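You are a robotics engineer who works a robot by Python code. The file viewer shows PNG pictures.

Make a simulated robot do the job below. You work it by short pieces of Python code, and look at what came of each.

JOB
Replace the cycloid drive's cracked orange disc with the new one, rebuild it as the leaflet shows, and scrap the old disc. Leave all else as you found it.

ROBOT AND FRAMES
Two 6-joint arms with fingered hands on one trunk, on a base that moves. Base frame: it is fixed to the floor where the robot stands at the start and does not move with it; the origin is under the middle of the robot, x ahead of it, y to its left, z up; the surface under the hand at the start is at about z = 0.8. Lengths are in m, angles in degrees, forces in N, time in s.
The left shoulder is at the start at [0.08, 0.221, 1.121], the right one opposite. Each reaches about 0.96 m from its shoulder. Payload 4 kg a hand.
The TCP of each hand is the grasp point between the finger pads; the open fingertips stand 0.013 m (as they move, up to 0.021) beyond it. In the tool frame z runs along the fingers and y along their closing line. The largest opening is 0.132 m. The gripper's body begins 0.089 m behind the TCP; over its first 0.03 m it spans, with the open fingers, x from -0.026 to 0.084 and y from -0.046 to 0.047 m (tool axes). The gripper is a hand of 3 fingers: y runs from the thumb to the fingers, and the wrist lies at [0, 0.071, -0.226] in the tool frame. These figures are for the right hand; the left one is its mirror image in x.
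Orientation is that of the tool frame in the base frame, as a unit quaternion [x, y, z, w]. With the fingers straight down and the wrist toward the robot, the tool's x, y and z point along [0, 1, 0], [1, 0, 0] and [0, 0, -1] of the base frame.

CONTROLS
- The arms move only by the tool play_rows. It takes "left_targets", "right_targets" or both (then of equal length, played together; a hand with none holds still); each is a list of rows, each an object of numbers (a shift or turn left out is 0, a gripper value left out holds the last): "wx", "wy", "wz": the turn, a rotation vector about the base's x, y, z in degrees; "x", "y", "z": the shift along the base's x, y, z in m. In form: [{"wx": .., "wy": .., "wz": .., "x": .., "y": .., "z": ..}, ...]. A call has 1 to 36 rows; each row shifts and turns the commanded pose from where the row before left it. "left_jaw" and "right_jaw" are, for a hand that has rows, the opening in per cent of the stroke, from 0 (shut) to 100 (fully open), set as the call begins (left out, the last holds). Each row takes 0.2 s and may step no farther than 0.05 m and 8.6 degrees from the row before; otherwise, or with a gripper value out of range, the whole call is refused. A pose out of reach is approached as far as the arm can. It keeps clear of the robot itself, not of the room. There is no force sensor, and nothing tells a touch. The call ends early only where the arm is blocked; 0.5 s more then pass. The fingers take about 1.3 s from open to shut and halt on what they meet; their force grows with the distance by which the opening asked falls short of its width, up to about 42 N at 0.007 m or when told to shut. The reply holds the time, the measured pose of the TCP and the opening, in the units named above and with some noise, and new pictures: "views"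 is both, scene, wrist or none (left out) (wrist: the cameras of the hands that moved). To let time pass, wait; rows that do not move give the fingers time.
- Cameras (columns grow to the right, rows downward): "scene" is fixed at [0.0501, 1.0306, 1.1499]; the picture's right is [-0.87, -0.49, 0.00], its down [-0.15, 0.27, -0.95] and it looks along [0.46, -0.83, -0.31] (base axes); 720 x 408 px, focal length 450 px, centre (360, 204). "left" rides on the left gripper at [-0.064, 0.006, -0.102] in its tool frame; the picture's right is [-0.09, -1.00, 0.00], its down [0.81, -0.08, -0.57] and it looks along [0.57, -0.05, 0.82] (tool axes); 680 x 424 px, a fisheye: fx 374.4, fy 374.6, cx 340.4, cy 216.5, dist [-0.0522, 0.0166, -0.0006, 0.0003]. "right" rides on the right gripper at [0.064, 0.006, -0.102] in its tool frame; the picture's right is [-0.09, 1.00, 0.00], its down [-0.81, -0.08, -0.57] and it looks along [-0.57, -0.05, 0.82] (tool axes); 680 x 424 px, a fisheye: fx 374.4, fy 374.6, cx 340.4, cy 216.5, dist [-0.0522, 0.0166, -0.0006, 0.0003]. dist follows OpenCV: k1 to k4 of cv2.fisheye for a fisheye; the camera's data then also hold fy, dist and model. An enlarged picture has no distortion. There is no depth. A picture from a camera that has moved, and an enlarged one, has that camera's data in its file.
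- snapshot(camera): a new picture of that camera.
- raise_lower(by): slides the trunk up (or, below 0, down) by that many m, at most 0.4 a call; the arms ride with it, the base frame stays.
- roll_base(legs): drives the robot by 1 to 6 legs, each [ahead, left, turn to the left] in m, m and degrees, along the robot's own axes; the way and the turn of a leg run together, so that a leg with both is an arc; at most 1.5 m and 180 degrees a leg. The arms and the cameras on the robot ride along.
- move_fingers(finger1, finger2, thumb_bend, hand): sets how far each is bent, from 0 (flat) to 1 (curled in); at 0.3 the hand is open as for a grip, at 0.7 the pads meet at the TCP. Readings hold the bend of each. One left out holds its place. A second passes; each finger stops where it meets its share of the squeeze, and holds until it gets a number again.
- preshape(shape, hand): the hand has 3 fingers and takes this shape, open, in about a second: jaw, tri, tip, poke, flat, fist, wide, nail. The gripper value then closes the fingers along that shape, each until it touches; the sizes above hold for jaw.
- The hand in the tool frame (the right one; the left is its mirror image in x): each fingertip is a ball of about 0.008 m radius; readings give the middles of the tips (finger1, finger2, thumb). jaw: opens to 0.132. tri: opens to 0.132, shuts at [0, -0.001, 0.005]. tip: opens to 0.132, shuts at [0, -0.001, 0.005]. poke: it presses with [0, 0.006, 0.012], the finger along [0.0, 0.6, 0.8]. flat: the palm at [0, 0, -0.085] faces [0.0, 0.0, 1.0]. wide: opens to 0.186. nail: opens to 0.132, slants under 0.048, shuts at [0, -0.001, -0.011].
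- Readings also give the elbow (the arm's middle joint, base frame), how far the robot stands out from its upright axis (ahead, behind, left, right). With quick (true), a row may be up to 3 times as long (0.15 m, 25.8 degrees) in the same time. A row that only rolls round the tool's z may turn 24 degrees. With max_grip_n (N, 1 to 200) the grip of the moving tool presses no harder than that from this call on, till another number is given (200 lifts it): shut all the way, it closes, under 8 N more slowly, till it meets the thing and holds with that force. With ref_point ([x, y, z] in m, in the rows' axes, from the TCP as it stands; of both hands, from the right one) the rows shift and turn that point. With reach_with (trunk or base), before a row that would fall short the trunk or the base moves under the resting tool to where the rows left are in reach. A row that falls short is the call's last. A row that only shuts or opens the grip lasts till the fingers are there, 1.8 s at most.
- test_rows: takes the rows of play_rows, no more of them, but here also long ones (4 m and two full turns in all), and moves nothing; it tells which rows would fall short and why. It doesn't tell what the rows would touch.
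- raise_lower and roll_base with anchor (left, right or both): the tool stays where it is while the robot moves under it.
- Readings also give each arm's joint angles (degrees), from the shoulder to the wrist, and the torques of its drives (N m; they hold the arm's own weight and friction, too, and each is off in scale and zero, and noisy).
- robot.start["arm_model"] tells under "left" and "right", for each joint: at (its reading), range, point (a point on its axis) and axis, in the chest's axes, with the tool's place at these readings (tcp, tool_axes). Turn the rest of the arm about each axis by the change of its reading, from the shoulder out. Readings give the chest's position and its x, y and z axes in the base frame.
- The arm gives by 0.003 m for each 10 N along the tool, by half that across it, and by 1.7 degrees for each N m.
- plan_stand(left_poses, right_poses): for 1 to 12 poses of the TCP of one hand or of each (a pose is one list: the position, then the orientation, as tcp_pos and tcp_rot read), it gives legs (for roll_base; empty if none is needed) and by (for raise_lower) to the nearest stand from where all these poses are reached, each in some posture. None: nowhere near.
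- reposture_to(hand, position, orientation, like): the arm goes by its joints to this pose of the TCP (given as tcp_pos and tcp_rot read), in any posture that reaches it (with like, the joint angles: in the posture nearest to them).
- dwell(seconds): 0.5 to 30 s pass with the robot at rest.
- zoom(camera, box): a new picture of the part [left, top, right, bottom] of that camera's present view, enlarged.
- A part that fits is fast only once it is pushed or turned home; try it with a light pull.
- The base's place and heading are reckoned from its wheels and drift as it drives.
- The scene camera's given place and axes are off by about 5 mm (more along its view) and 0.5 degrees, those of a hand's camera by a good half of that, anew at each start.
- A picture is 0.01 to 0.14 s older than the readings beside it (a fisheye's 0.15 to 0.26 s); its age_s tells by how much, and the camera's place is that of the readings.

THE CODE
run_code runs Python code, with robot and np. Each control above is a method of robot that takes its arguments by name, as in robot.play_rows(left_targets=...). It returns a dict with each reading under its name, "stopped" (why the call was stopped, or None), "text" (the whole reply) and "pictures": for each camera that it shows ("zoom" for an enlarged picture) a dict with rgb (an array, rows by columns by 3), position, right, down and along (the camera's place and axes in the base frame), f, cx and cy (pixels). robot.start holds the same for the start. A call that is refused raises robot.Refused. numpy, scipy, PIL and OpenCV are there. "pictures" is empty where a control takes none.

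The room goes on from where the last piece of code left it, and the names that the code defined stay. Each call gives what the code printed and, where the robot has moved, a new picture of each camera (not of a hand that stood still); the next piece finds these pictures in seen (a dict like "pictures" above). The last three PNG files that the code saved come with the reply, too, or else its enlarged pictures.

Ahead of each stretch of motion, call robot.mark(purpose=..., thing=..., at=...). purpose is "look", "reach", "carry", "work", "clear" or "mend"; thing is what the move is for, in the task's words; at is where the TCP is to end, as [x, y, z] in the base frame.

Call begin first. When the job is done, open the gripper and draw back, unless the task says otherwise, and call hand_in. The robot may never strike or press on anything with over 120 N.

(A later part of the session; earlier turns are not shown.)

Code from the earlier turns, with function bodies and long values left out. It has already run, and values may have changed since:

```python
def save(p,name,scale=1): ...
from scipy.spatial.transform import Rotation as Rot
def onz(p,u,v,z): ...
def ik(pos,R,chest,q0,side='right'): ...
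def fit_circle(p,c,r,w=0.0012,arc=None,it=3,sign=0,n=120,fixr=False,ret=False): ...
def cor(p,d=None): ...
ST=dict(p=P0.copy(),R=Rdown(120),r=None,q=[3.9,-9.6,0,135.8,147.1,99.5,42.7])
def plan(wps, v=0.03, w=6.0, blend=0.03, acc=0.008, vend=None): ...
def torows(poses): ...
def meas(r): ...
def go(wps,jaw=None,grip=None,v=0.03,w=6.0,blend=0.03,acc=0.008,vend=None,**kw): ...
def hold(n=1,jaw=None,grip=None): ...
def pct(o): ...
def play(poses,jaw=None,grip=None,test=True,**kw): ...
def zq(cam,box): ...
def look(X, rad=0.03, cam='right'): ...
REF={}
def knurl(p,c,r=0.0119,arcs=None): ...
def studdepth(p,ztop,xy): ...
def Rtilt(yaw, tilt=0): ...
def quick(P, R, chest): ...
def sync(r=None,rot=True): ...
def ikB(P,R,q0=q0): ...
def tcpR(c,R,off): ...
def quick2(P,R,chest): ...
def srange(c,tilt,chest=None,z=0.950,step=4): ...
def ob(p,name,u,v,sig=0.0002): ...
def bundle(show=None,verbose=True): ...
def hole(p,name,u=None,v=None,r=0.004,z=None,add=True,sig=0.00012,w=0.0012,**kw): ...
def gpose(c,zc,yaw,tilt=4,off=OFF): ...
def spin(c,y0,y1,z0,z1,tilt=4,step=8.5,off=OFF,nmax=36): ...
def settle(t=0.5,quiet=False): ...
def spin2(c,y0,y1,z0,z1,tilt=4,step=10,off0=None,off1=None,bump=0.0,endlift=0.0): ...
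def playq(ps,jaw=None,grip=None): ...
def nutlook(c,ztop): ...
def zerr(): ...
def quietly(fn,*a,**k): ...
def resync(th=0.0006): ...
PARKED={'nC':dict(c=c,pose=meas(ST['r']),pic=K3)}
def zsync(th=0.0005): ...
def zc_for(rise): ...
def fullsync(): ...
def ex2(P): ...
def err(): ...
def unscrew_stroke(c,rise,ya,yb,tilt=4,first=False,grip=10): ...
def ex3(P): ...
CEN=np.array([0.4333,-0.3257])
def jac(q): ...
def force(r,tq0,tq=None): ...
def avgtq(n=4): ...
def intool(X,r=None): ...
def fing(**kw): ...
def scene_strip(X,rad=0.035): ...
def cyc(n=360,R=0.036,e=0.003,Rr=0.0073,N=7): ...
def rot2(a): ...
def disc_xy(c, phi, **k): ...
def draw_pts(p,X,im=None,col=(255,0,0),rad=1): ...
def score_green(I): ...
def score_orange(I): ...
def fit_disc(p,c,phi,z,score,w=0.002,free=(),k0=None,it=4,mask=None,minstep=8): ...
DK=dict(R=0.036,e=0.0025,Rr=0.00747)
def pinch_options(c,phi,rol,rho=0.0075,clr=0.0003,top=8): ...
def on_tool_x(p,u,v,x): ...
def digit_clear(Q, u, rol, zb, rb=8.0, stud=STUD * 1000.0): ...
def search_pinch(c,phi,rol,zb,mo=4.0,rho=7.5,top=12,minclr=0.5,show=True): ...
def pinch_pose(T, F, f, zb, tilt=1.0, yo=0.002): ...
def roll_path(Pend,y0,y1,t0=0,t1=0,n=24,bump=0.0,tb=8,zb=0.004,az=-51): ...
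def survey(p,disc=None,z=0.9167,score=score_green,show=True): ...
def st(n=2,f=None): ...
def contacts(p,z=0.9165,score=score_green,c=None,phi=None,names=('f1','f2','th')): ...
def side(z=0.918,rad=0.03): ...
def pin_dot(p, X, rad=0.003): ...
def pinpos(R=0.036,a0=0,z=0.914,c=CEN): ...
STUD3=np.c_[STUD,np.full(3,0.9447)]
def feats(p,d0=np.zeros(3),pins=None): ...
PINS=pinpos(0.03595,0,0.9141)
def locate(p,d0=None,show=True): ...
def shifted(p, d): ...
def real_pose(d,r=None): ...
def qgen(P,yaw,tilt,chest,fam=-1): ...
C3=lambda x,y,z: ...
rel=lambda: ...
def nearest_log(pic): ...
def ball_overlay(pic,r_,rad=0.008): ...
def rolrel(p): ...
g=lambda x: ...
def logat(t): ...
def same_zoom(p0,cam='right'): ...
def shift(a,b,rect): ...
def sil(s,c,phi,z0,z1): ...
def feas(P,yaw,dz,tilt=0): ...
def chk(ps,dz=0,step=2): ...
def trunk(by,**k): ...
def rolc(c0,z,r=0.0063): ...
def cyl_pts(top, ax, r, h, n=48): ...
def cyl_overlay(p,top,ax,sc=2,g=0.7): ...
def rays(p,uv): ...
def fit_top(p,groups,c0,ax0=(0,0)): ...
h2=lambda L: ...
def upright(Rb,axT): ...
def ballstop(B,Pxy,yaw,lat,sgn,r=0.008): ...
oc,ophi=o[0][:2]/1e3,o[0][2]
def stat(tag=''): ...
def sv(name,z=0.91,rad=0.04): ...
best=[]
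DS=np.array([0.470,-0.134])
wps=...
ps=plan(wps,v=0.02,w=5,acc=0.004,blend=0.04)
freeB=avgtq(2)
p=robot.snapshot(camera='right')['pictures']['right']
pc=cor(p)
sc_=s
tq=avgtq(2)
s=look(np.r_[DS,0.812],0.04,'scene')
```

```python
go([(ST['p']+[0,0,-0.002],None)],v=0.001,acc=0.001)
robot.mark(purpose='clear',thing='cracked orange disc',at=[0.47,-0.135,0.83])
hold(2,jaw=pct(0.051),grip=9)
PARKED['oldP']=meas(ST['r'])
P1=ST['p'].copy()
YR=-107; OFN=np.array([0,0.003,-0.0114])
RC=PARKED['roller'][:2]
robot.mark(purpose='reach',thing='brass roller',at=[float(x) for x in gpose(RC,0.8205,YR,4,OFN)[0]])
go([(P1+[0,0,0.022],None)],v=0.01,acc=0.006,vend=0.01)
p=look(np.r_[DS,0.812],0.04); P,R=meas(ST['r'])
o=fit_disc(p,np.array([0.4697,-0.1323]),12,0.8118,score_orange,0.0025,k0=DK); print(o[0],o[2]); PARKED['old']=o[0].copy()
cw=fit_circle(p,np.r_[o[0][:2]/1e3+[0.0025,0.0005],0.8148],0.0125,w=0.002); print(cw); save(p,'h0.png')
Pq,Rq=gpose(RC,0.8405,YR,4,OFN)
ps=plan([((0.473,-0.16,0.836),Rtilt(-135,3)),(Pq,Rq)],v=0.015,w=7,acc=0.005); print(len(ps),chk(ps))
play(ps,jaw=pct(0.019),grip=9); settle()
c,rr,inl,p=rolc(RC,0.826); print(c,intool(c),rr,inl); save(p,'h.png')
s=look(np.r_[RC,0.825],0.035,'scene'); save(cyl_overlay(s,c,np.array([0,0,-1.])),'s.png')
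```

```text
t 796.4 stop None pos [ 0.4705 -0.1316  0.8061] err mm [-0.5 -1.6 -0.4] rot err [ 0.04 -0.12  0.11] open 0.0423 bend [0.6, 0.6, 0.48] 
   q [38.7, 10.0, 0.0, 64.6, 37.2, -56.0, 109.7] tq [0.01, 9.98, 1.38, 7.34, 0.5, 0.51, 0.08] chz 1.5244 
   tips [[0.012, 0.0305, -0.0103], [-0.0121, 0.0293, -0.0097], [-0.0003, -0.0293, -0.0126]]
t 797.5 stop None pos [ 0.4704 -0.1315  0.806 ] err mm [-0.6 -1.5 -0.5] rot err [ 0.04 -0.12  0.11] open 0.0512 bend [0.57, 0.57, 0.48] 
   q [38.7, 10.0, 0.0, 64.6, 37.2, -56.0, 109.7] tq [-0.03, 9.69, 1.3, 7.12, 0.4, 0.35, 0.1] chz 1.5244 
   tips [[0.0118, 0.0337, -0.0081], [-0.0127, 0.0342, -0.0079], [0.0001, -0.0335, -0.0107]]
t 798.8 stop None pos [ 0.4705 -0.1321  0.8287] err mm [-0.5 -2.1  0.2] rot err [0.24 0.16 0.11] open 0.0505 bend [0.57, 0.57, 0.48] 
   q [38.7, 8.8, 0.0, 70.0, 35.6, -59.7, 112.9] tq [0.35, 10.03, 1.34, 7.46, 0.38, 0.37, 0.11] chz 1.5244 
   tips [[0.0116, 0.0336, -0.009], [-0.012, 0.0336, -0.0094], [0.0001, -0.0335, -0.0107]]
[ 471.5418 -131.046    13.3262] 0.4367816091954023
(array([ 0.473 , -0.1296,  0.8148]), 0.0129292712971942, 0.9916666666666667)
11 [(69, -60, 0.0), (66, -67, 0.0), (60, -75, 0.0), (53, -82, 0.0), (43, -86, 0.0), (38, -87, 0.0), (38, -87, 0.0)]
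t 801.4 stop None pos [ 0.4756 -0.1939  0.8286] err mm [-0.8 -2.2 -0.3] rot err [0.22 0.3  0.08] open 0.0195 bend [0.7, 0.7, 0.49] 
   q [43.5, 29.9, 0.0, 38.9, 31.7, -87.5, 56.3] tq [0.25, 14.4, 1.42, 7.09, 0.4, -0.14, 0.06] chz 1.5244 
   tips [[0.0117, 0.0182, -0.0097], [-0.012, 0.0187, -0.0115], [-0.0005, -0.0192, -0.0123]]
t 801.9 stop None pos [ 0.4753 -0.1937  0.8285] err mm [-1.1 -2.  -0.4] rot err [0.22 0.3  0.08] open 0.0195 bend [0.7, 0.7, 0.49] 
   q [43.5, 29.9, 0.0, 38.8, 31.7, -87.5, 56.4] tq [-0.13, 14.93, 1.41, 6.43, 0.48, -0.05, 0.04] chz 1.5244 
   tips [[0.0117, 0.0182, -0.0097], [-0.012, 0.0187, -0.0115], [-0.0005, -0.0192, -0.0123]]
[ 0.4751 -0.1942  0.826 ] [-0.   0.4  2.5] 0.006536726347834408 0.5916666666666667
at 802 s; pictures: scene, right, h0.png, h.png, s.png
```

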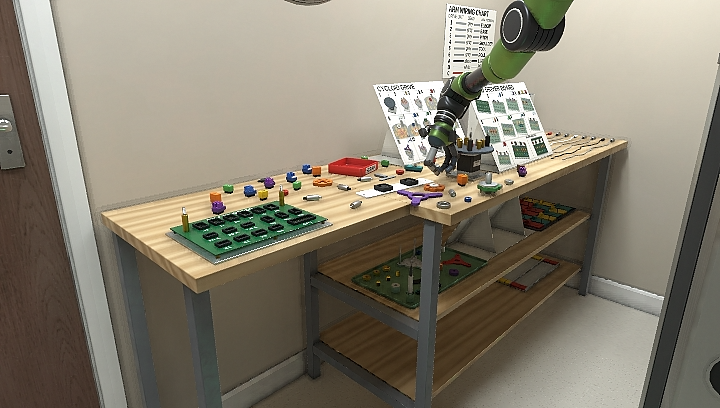

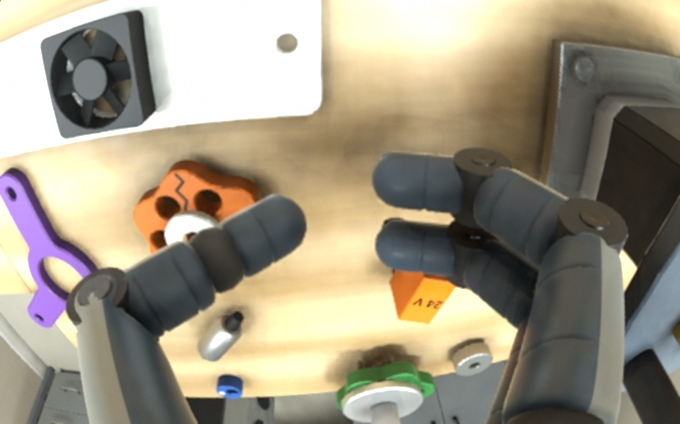

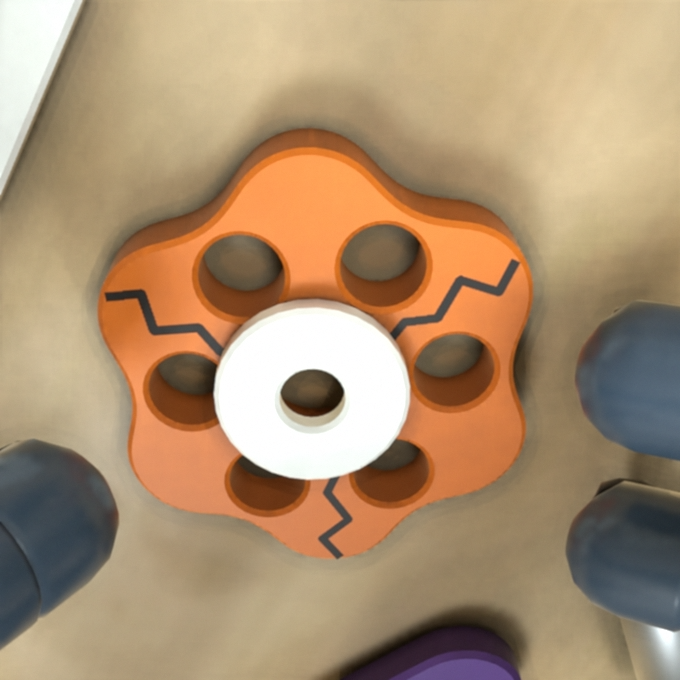

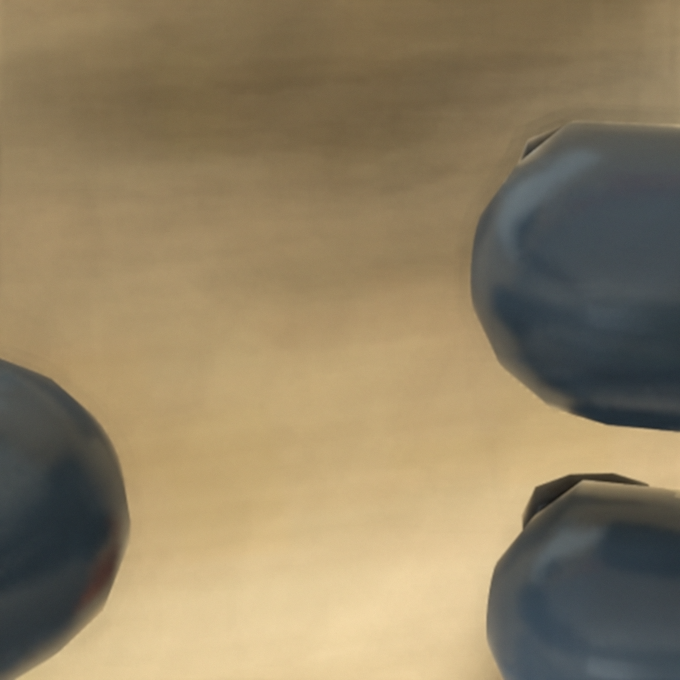

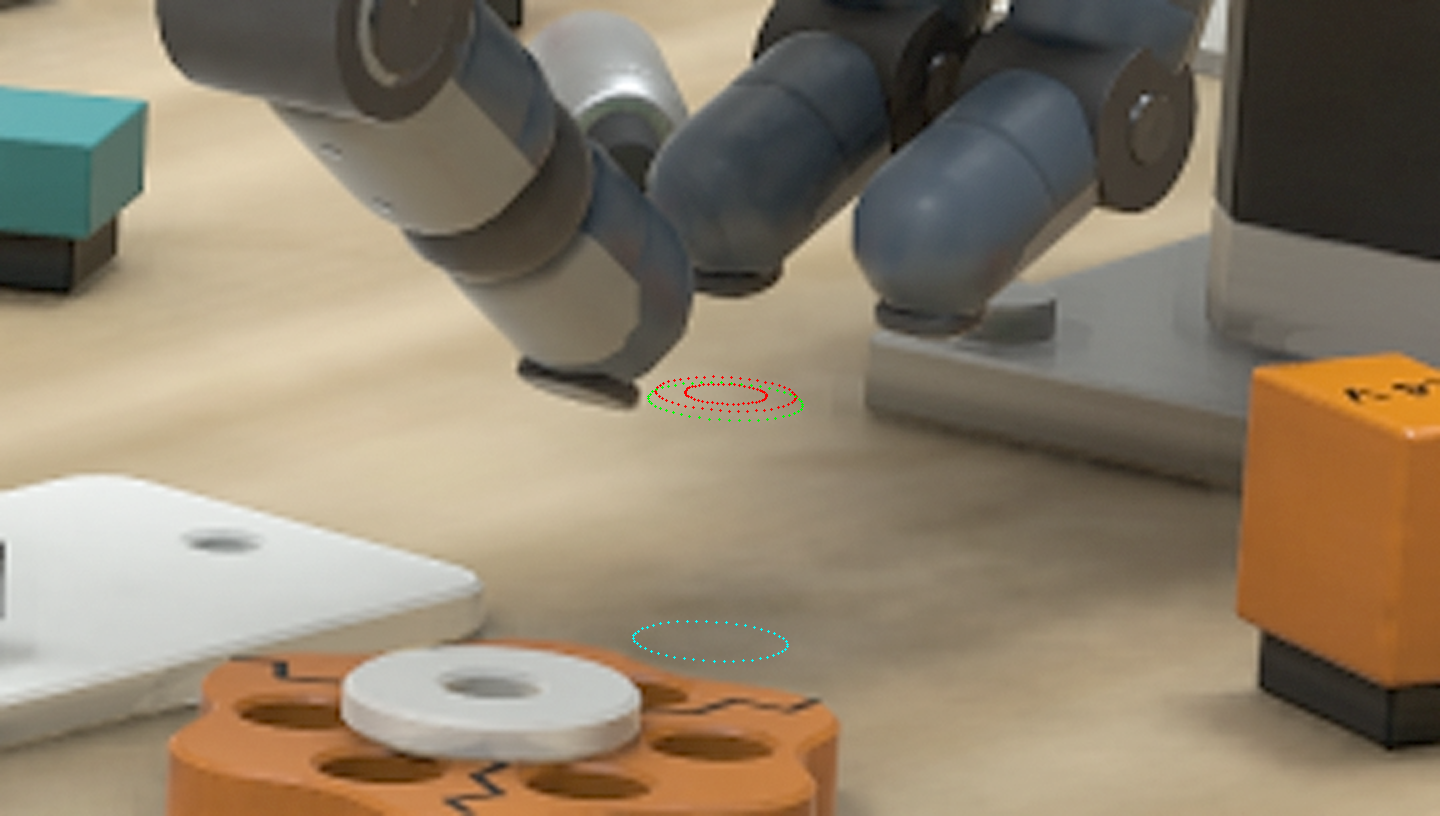

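```python
s=cor(zq('scene',[400,140,560,231])); save(s,'s.png',2)
s2=robot.snapshot(camera='scene')['pictures']['scene']; save(s2,'s2.png',2)
p=robot.snapshot(camera='right')['pictures']['right']; save(p,'h.png',2)
```

```text
at 802 s; pictures: s.png, s2.png, h.png
```

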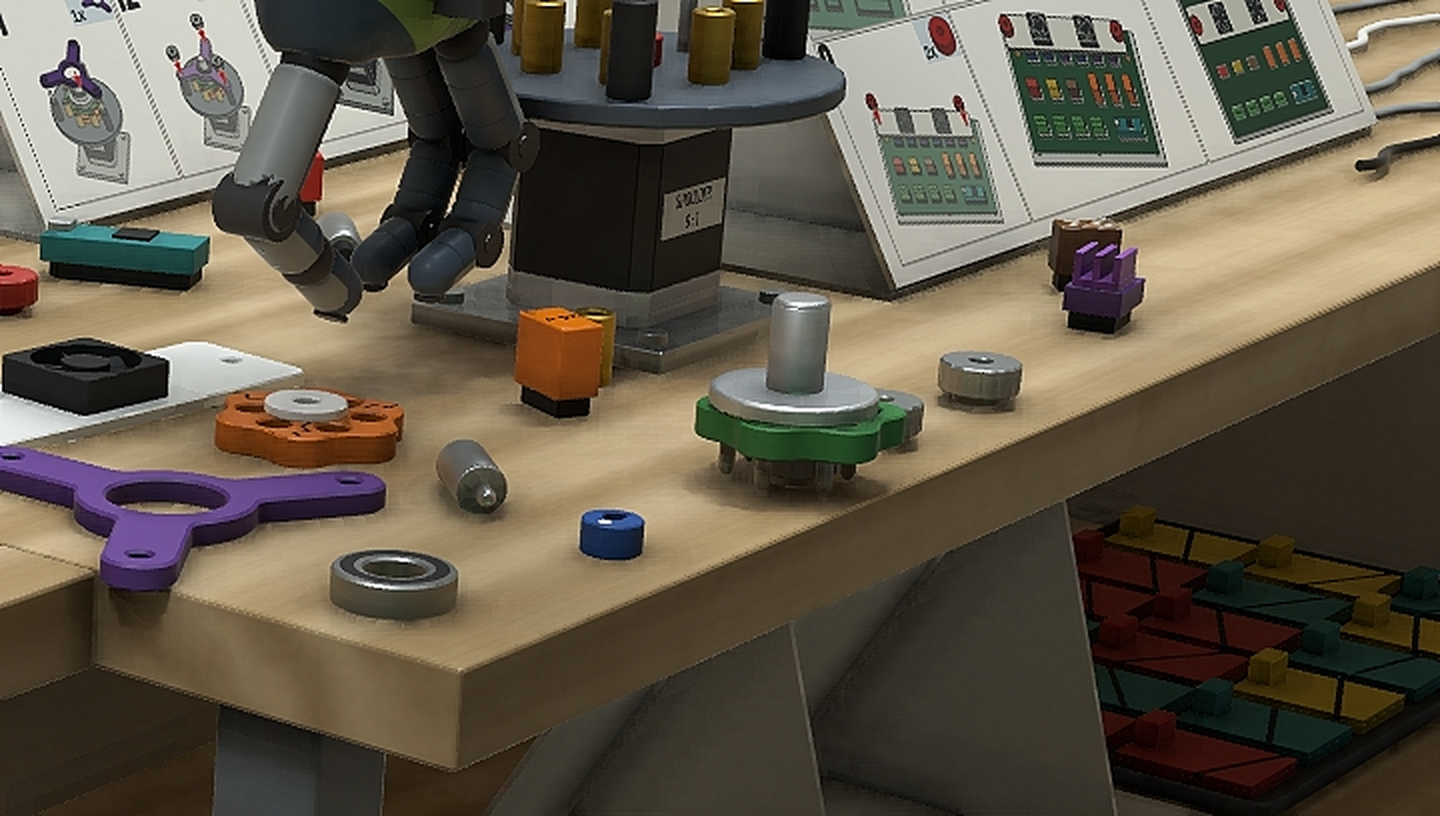

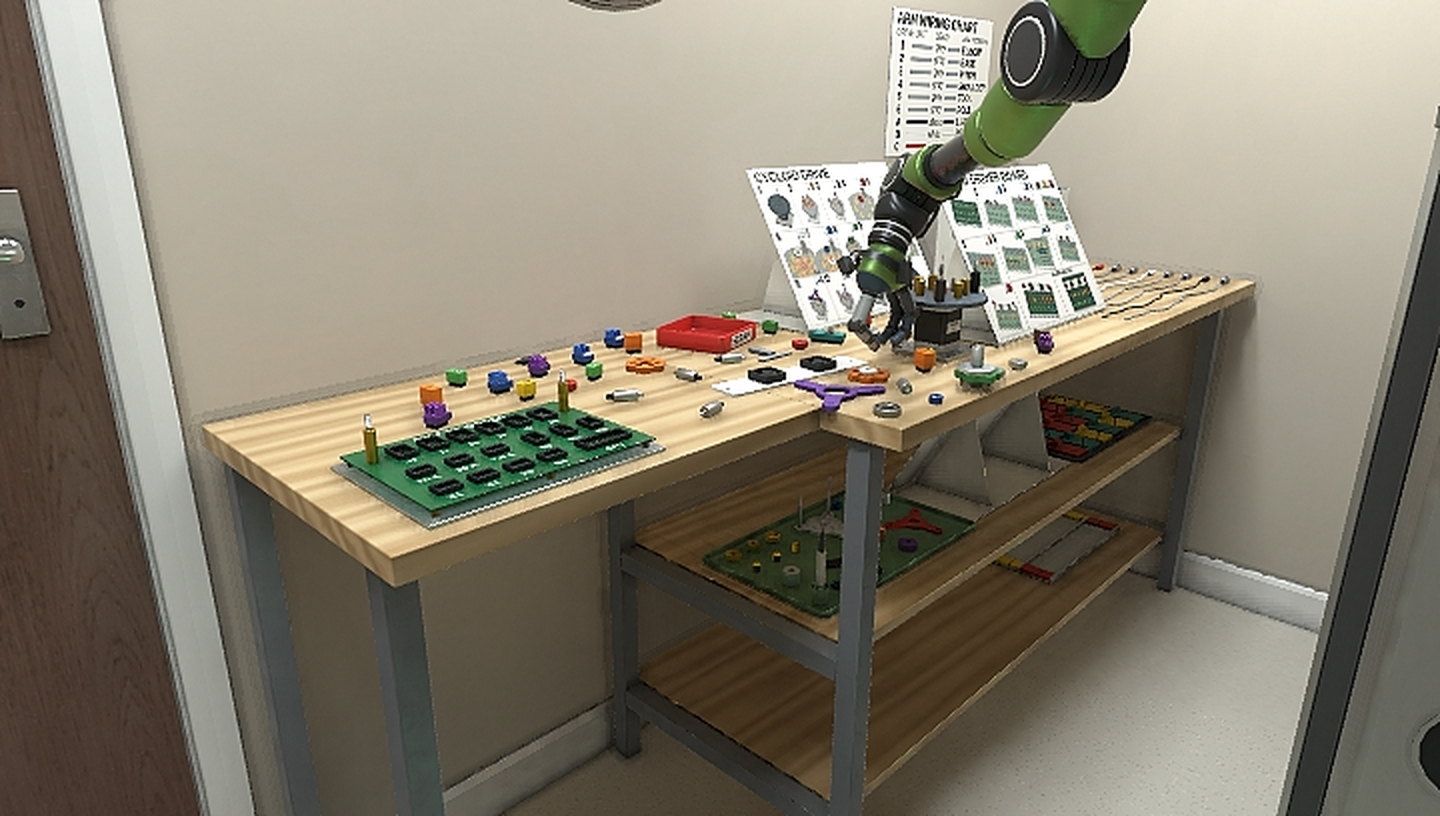

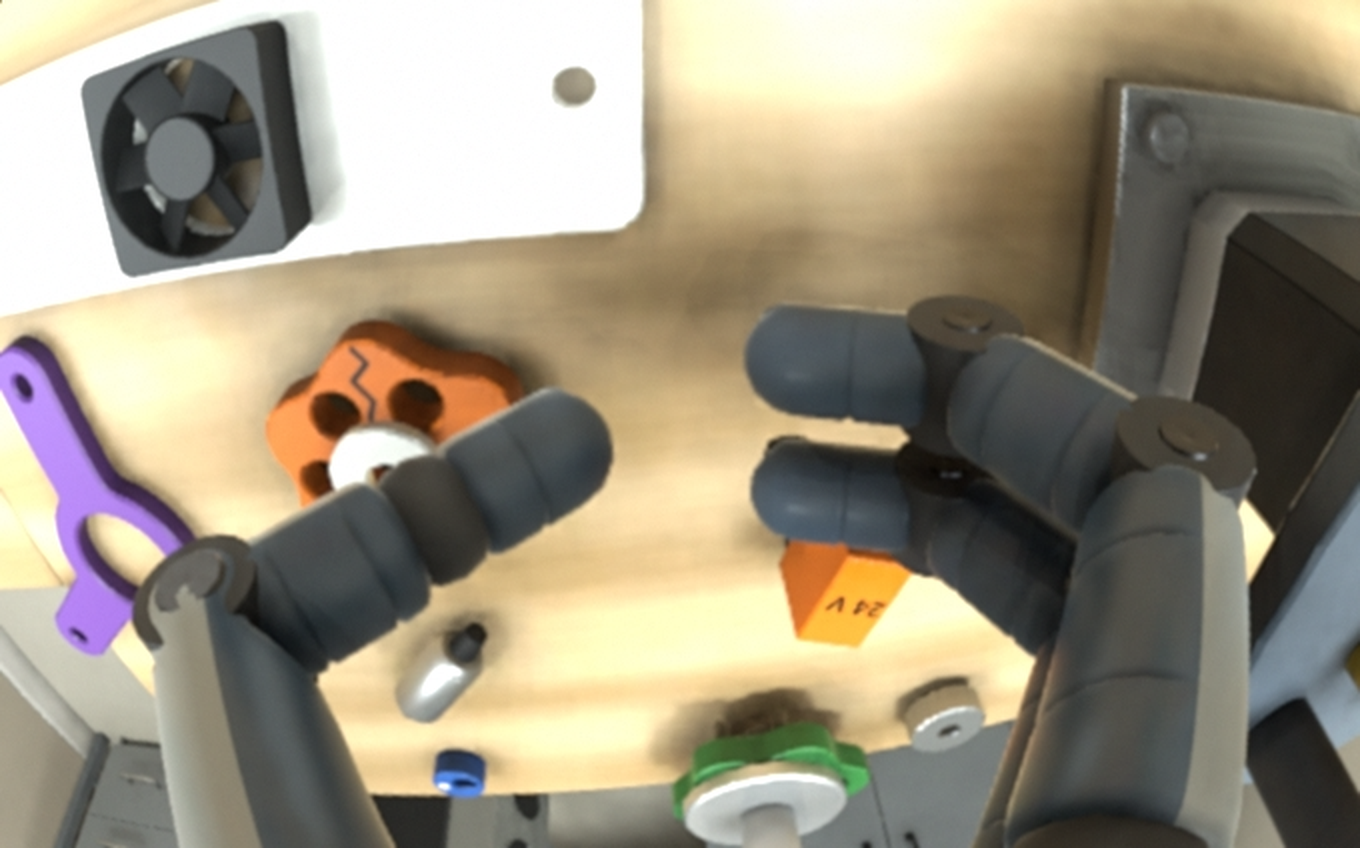

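```python
s=look(np.array([0.42,-0.235,0.815]),0.03,'scene'); save((255*(s['rgb']/255.)**0.65).astype(np.uint8),'s.png',2)
sA=s
h=look(np.array([0.42,-0.235,0.82]),0.05); save((255*(h['rgb']/255.)**0.6).astype(np.uint8),'h.png',2)
```

```text
at 802 s; pictures: s.png, h.png
```

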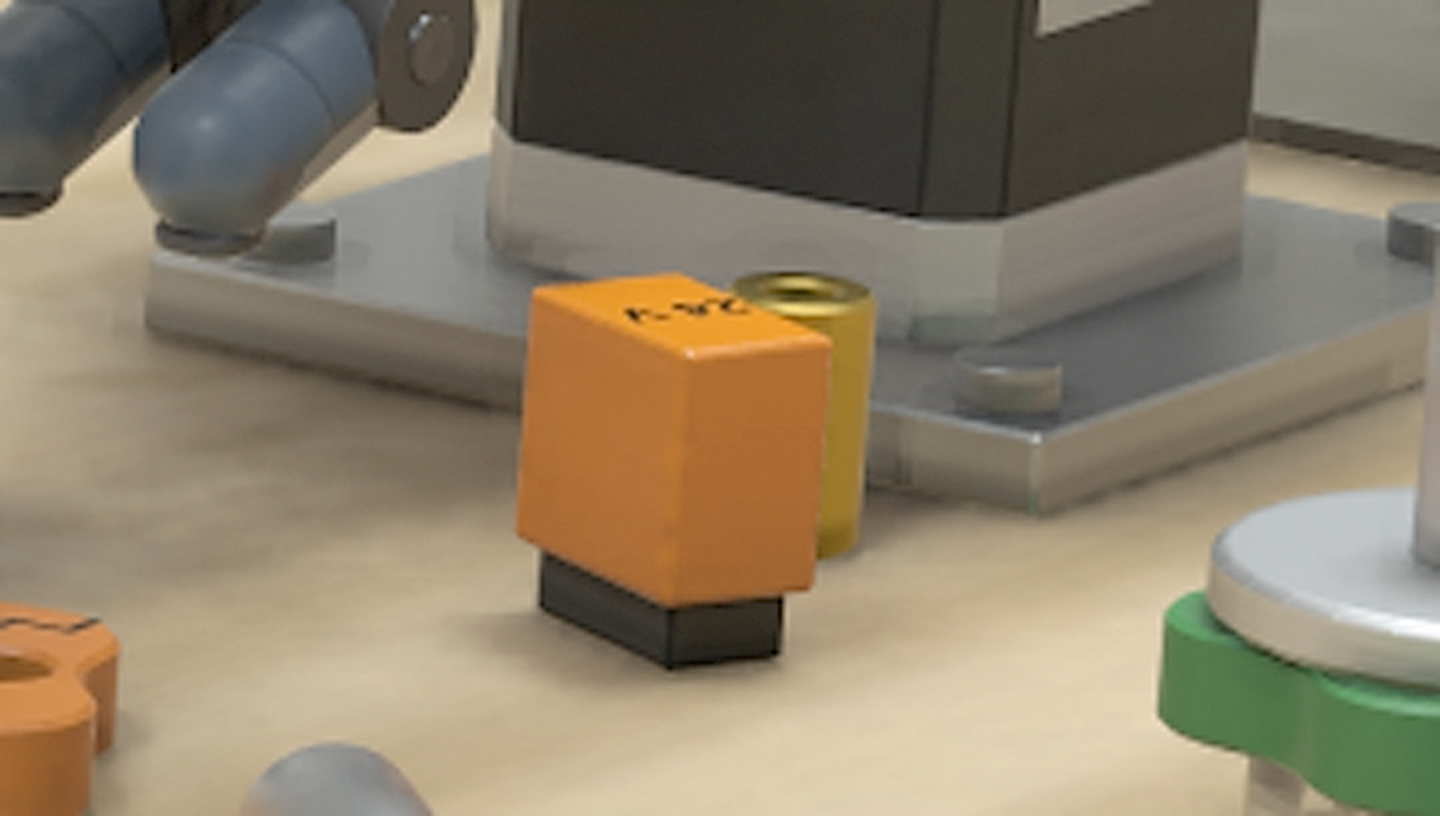

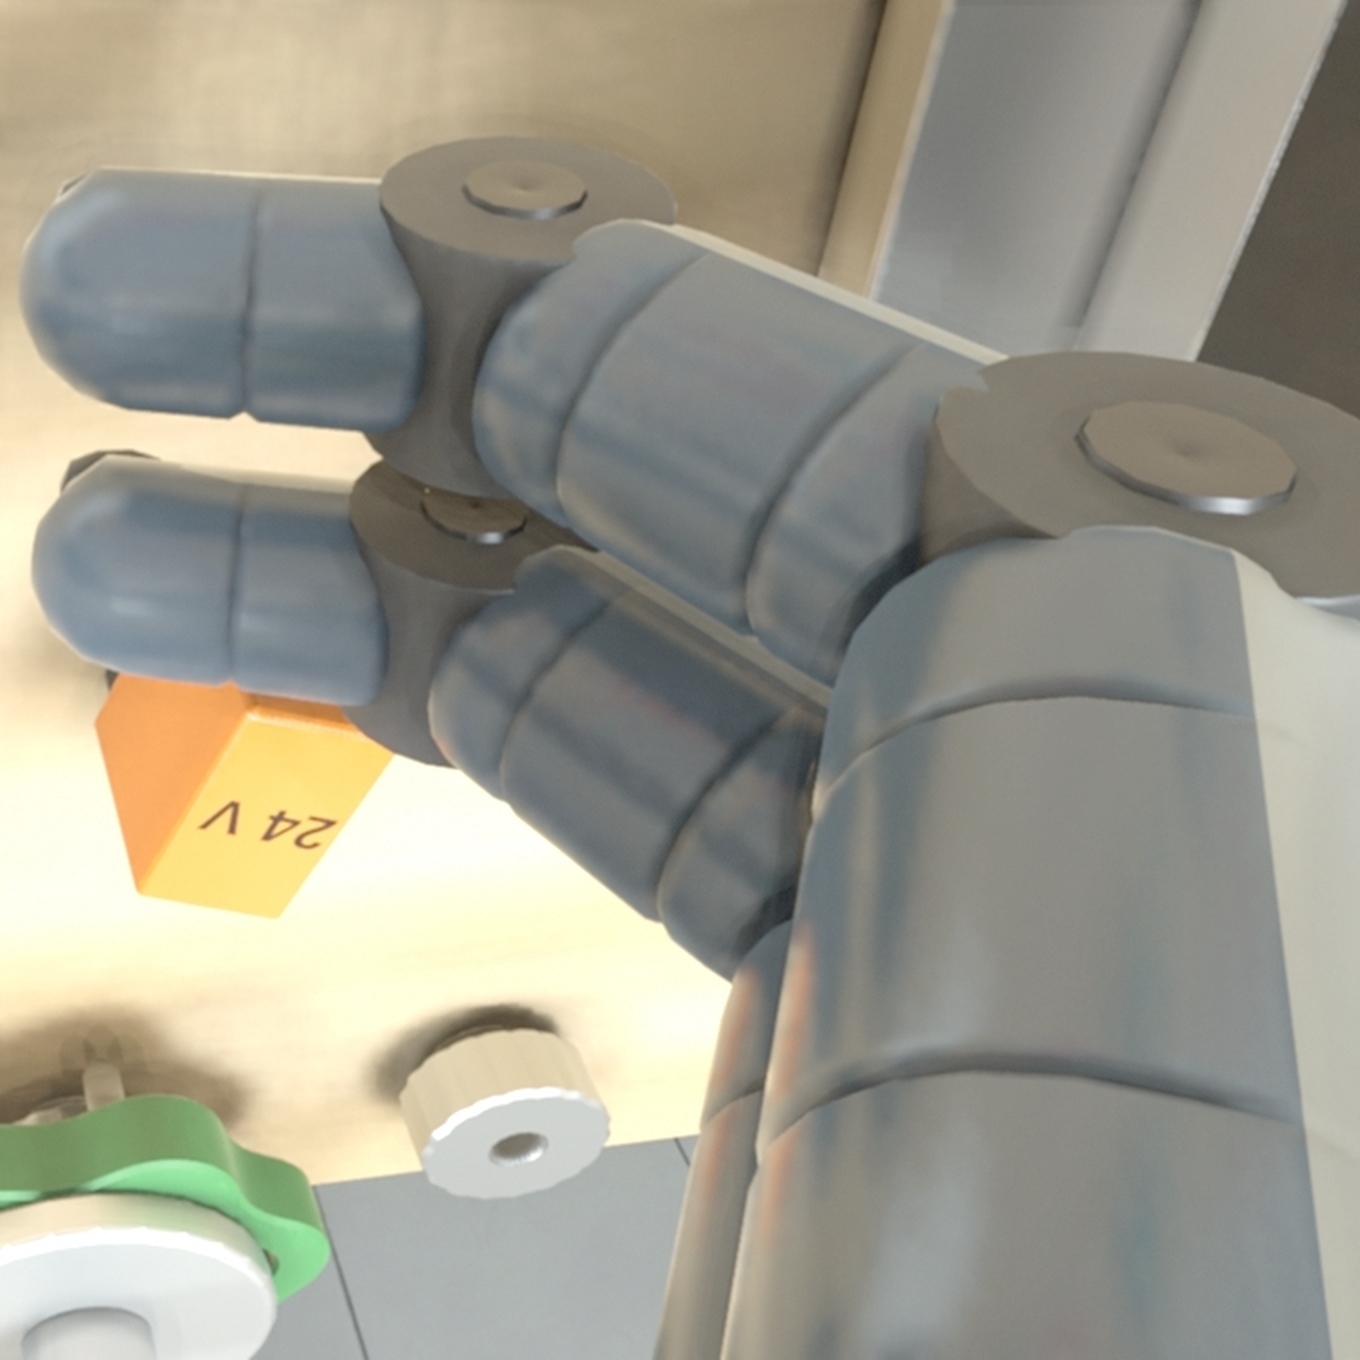

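```python
def oz(p,u,v,z): return onz(p,(u+.5)/2-.5,(v+.5)/2-.5,z)
print('roller top',oz(sA,804,291,0.826),oz(sA,804,291,0.8245),'bottom',oz(sA,788,541,0.8018))
print('relay base',[oz(sA,u,v,0.8018).round(4) for u,v in ((540,608),(670,668),(780,656))])
print('relay top',[oz(sA,u,v,0.832).round(4) for u,v in ((535,291),(680,274),(830,340),(690,355))])
print('foot',[oz(sA,u,v,0.8018).round(4) for u,v in ((148,328),(1035,512))],[oz(sA,u,v,0.809).round(4) for u,v in ((148,255),(1035,437))])
print('motor',[oz(sA,u,v,0.809).round(4) for u,v in ((490,250),(910,340),(1000,340),(1240,265))])
print([ (k,type(v)) for k,v in REF.items()][:20])
s0=robot.start['pictures']['scene'] if 'scene' in robot.start.get('pictures',{}) else None
a=s0['rgb'][160:205,440:490]; b=s2['rgb'][160:205,440:490]
save(np.concatenate([a,b],1),'cmp.png',12)
```

```text
roller top [ 0.4142 -0.2401  0.826 ] [ 0.4159 -0.246   0.8245] bottom [ 0.4142 -0.2413  0.8018]
relay base [array([ 0.4269, -0.2068,  0.8018]), array([ 0.4104, -0.1931,  0.8018]), array([ 0.403 , -0.2021,  0.8018])]
relay top [array([ 0.4287, -0.2041,  0.832 ]), array([ 0.4193, -0.217 ,  0.832 ]), array([ 0.4003, -0.2003,  0.832 ]), array([ 0.4096, -0.1886,  0.832 ])]
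foot [array([ 0.4922, -0.2873,  0.8018]), array([ 0.3972, -0.2633,  0.8018])] [array([ 0.4929, -0.2878,  0.809 ]), array([ 0.3978, -0.2633,  0.809 ])]
motor [array([ 0.4645, -0.3069,  0.809 ]), array([ 0.4185, -0.2931,  0.809 ]), array([ 0.411 , -0.2976,  0.809 ]), array([ 0.3991, -0.3388,  0.809 ])]
[('nA', <class 'dict'>), ('spider', <class 'dict'>), ('flange', <class 'dict'>), ('bearing', <class 'dict'>), ('bearing_held', <class 'dict'>), ('flange_seated', <class 'dict'>), ('cam_seated', <class 'dict'>)]
at 802 s; pictures: cmp.png
```

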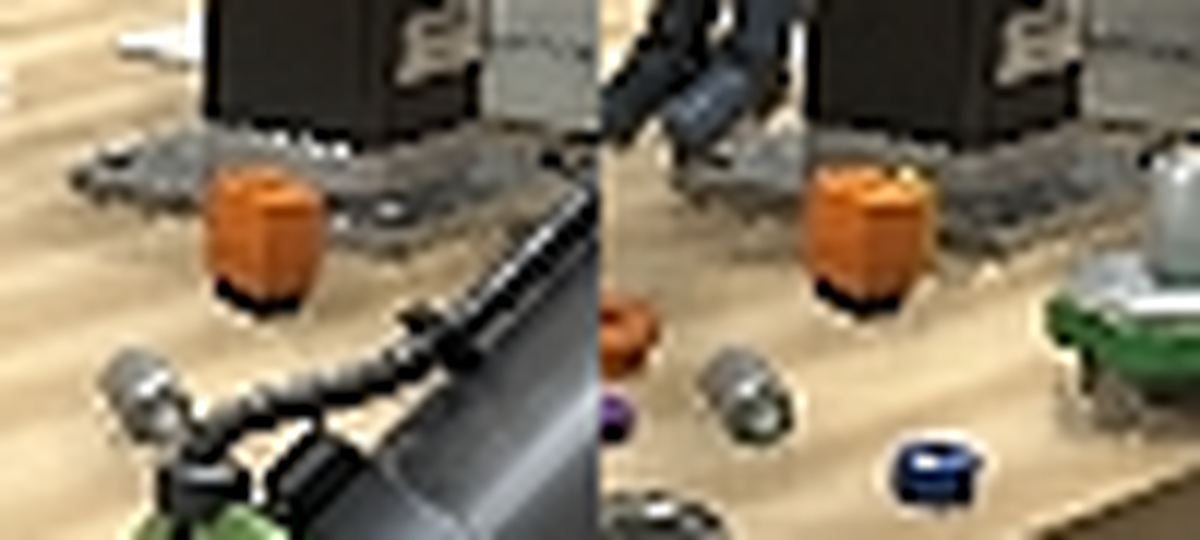

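```python
def hand_spheres(yf=0.018,yt=-0.019):
    S=[]
    def seg(a,b,r0,r1,n=6):
        for t in np.linspace(0,1,n): S.append(np.r_[np.array(a)*(1-t)+np.array(b)*t,r0*(1-t)+r1*t])
    yf*=1e3; yt*=1e3
    for x in (12,-12):
        b=(x,yf,-10.5); dip=(x,yf+20.5,-23); pip=(x,yf*0.8+37,-52); base=(x,33,-98)
        seg(b,dip,8,9); seg(dip,pip,10.5,11); seg(pip,base,11.5,12,8); S.append(np.r_[x,yf-1,-5.5,4.5])
    b=(0,yt,-12.3); ip=(0,yt-16.5,-29); mp=(0,yt*0.8-40,-50); base=(0,-30,-100)
    seg(b,ip,9,10); seg(ip,mp,10,12); seg(mp,base,13,14,8); S.append(np.r_[0,yt-1,-7,4.5])
    for x in (-16,0,16):
        for y in (-36,-18,0,18,37):
            for z in (-99,-115,-130): S.append(np.r_[x,y,z,10])
    for x in (40,58,70):
        for y in (-12,6,24): S.append(np.r_[x,y,-104,15])
    seg((0,10,-150),(0,60,-215),40,45,4)
    return np.array(S)/1e3
def sd_cyl(X,c,r,z0,z1):
    a=np.hypot(X[:,0]-c[0],X[:,1]-c[1])-r; b=np.maximum(z0-X[:,2],X[:,2]-z1)
    return np.where((a<0)&(b<0),np.maximum(a,b),np.hypot(np.maximum(a,0),np.maximum(b,0)))
def sd_box(X,c,ang,hx,hy,z0,z1):
    L=(X[:,:2]-c)@rot2(ang); q=np.stack([np.abs(L[:,0])-hx,np.abs(L[:,1])-hy,np.maximum(z0-X[:,2],X[:,2]-z1)],1)
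    return np.linalg.norm(np.maximum(q,0),axis=1)+np.minimum(q.max(1),0)
OBS={'plate':lambda X:sd_cyl(X,CEN,0.070,0.885,0.893),'motor':lambda X:sd_box(X,CEN,-15,0.029,0.029,0.8,0.885),'foot':lambda X:sd_box(X,CEN,-15,0.051,0.051,0.8,0.812),
 'relay':lambda X:sd_box(X,np.array([0.4145,-0.2025]),-40,0.0128,0.008,0.8,0.833),'bench':lambda X:X[:,2]-0.8018,
 'stack':lambda X:np.minimum(sd_cyl(X,(0.3285,-0.162),0.031,0.8,0.832),sd_cyl(X,(0.329,-0.1605),0.008,0.8,0.86)),
 'old':lambda X:sd_cyl(X,(0.4715,-0.131),0.031,0.8,0.815),'fan':lambda X:sd_box(X,np.array([0.548,-0.125]),-22,0.022,0.022,0.8,0.816)}
for i,n in enumerate('ABC'):
    OBS['stud'+n]=lambda X,i=i:np.minimum(sd_cyl(X,STUD3[i][:2],0.0075,0.893,0.925),sd_cyl(X,STUD3[i][:2],0.003,0.893,0.9447))
for i in range(6): OBS['rol%d'%i]=lambda X,i=i:sd_cyl(X,PINS[i][:2],0.007,0.893,0.9172)
OBS['shaft']=lambda X:sd_cyl(X,CEN,0.004,0.893,0.916)
def clear(P,R,S=None,skip=(),k=3):
    S=hand_spheres() if S is None else S; X=S[:,:3]@R.T+P
    o=[(round(float((f(X)-S[:,3]).min()*1e3),1),n) for n,f in OBS.items() if n not in skip]; return sorted(o)[:k]
def Rlean(yaw,tilt,lean):  # lean>0: top of the hand toward the camera side
    return Rtilt(yaw,tilt)@Rot.from_euler('y',-lean,degrees=True).as_matrix()
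RC=np.array([0.4142,-0.2408])
def ikq(P,R,dz=0,q0=None):
    ch_=np.array(ST['r']['chest position'])+[0,0,dz]; yaw=np.degrees(np.arctan2(R[1,1],R[0,1]))
    if q0 is None: q0=qgen(P,yaw,0,ch_)[0]
    q,e=ik(P,R,ch_,q0); return q,e
for yaw in (-10,0,10,20):
  for lean in (6,10,14):
    R=Rlean(yaw,4,lean); P=np.r_[RC,0.8185]-R@OFN; q,e=ikq(P,R)
    print(yaw,lean,(-R[:,2]).round(2),clear(P,R,skip=('bench',)),int(q[3]),int(q[5]),int(q[6]),round(e*1e3,1))
```

```text
-10 6 [-0.05  0.11  0.99] [(-6.4, 'plate'), (1.5, 'studA'), (9.3, 'foot')] 28 -91 -23 0.0
-10 10 [-0.04  0.18  0.98] [(-2.4, 'plate'), (8.7, 'studA'), (9.7, 'foot')] 32 -91 -20 0.0
-10 14 [-0.02  0.25  0.97] [(1.8, 'plate'), (10.3, 'foot'), (11.5, 'relay')] 34 -92 -17 0.0
0 6 [-0.07  0.1   0.99] [(-0.6, 'plate'), (1.6, 'studA'), (7.8, 'relay')] 34 -90 -32 0.0
0 10 [-0.07  0.17  0.98] [(3.7, 'plate'), (8.0, 'relay'), (10.2, 'studA')] 38 -90 -29 0.0
0 14 [-0.07  0.24  0.97] [(7.9, 'plate'), (8.2, 'relay'), (12.8, 'foot')] 41 -90 -26 0.0
10 6 [-0.09  0.09  0.99] [(1.4, 'studA'), (4.5, 'relay'), (4.9, 'plate')] 39 -87 -41 0.0
10 10 [-0.1   0.16  0.98] [(4.6, 'relay'), (9.7, 'plate'), (10.4, 'studA')] 43 -87 -38 0.0
10 14 [-0.11  0.23  0.97] [(4.9, 'relay'), (11.3, 'foot'), (13.8, 'plate')] 46 -86 -35 0.0
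20 6 [-0.1   0.07  0.99] [(1.0, 'studA'), (1.2, 'relay'), (6.8, 'plate')] 43 -84 -49 0.0
20 10 [-0.12  0.14  0.98] [(1.4, 'relay'), (7.6, 'foot'), (9.8, 'studA')] 47 -83 -47 0.0
20 14 [-0.15  0.2   0.97] [(1.7, 'relay'), (7.6, 'foot'), (16.0, 'plate')] 50 -82 -43 0.0
at 802 s; pictures: none, as the robot has not moved
```

```python
RG=Rlean(3,4,13); PG=np.r_[RC,0.8185]-RG@OFN; up=-RG[:,2]
wps=[(ST['p']+[-0.004,0.006,0.045],Rtilt(-103,4)),((0.445,-0.17,0.89),Rlean(-50,8,3)),((0.420,-0.20,0.885),Rlean(-8,5,11)),(PG+up*0.036,RG)]
ps=plan(wps,v=0.02,w=6.5,acc=0.005,blend=0.03); print(len(ps),chk(ps))
print([clear(P,R,k=1)[0] for P,R in ps])
print([clear(PG+up*t,RG,skip=('bench',),k=2) for t in (0.036,0.024,0.012,0)])
print(robot.test_rows(right_targets=torows(ps))['text'][:400])
```

```text
24 [(40, -88, 0.0), (49, -94, 0.0), (56, -101, 0.0), (57, -106, 0.0), (59, -111, 0.0), (62, -114, 1.6), (64, -114, 10.0), (64, -114, 10.0), (65, -114, 3.2), (66, -111, 0.0), (62, -104, 0.0), (57, -98, 0.0), (56, -97, 0.0)]
[(12.4, 'plate'), (13.3, 'plate'), (18.7, 'plate'), (25.0, 'plate'), (28.6, 'plate'), (30.3, 'plate'), (32.0, 'plate'), (34.2, 'plate'), (36.9, 'plate'), (40.1, 'plate'), (43.6, 'plate'), (46.5, 'plate'), (47.6, 'plate'), (46.9, 'plate'), (45.1, 'plate'), (43.4, 'plate'), (41.9, 'plate'), (39.6, 'plate'), (34.7, 'plate'), (27.0, 'plate'), (18.5, 'plate'), (12.8, 'plate'), (10.5, 'plate'), (9.7, 'plate')]
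[[(9.7, 'plate'), (10.7, 'relay')], [(3.8, 'relay'), (10.7, 'plate')], [(4.5, 'relay'), (10.1, 'plate')], [(7.1, 'relay'), (8.7, 'plate')]]
right hand would fall short: row 12, 13, 14 (row 12: joint 5 at its end (1 is at the shoulder); short by 0.004 m and 5.0 degrees; another posture of the arm reaches the last pose; with reach_with the robot looks for a place from which the rows are in reach)
right fingertips at the last pose, as now bent (base frame): [[0.425, -0.221, 0.85], [0.426, -0.244, 0.857], [0.389, -0.234, 0.852]]
at 802 s; pictures: scene
```

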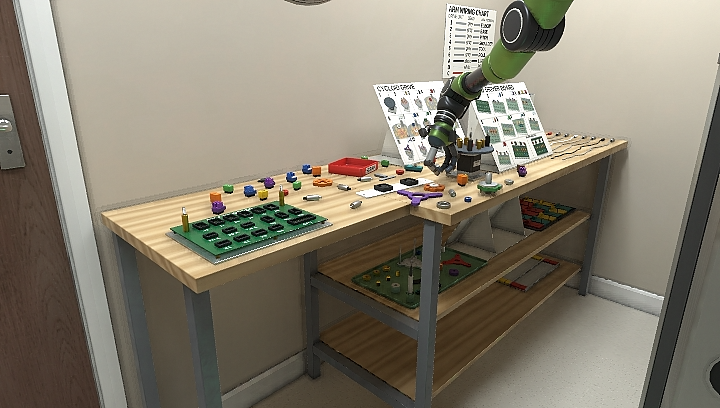

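```python
for mid,tl in (((0.475,-0.17,0.87),8),((0.485,-0.165,0.87),8),((0.475,-0.17,0.87),12),((0.465,-0.175,0.872),12)):
    wps=[(ST['p']+[0.0,0.006,0.035],Rtilt(-103,5)),(mid,Rlean(-50,tl,3)),((0.428,-0.205,0.872),Rlean(-10,6,11)),(PG+up*0.036,RG)]
    ps=plan(wps,v=0.02,w=6.5,acc=0.005,blend=0.03); c_=chk(ps,step=1)
    print(mid,tl,len(ps),min(x[0] for x in c_),min(x[1] for x in c_),max(x[2] for x in c_),min(clear(P,R,k=1)[0] for P,R in ps[2:-4]))
```

```text
(0.475, -0.17, 0.87) 8 22 40 -112 0.0 (20.6, 'plate')
(0.485, -0.165, 0.87) 8 22 40 -111 0.0 (20.7, 'plate')
(0.475, -0.17, 0.87) 12 23 40 -111 0.0 (20.0, 'plate')
(0.465, -0.175, 0.872) 12 23 40 -111 0.0 (19.9, 'plate')
at 802 s; pictures: none, as the robot has not moved
```

```python
robot.mark(purpose='mend',thing='brass roller (swept aside on the bench)',at=[float(x) for x in PG])
wps=[(ST['p']+[0.0,0.006,0.035],Rtilt(-103,5)),((0.478,-0.168,0.872),Rlean(-50,9,3)),((0.428,-0.203,0.876),Rlean(-10,6,11)),(PG+up*0.038+[0,-0.002,0],RG)]
ps=plan(wps,v=0.018,w=5.5,acc=0.004,blend=0.03); print(len(ps))
play(ps); settle(); freeG=avgtq(2)
h=look(np.r_[RC,0.826],0.04); save(h,'h.png',2)
s=look(np.r_[RC,0.84],0.05,'scene'); save((255*(s['rgb']/255.)**0.65).astype(np.uint8),'s.png',2)
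```

```text
26
t 807.4 stop None pos [ 0.4093 -0.2374  0.8438] err mm [ 0.2 -0.3 -0.3] rot err [-0.09 -0.11 -0.41] open 0.0195 bend [0.7, 0.7, 0.49] 
   q [38.2, 19.5, 0.0, 57.3, -31.4, -98.0, -34.4] tq [-0.06, 12.92, 1.58, 6.62, -0.44, -0.02, 0.15] chz 1.5244 
   tips [[0.0117, 0.0182, -0.0097], [-0.012, 0.0187, -0.0115], [-0.0005, -0.0192, -0.0123]]
t 807.9 stop None pos [ 0.4095 -0.2373  0.8437] err mm [ 0.4 -0.2 -0.4] rot err [-0.17 -0.03 -0.43] open 0.0195 bend [0.7, 0.7, 0.49] 
   q [38.1, 19.5, 0.0, 57.3, -31.5, -97.9, -34.3] tq [-0.12, 12.08, 1.61, 7.32, -0.36, -0.09, 0.11] chz 1.5244 
   tips [[0.0117, 0.0182, -0.0097], [-0.012, 0.0187, -0.0115], [-0.0005, -0.0192, -0.0123]]
at 809 s; pictures: scene, right, h.png, s.png
```

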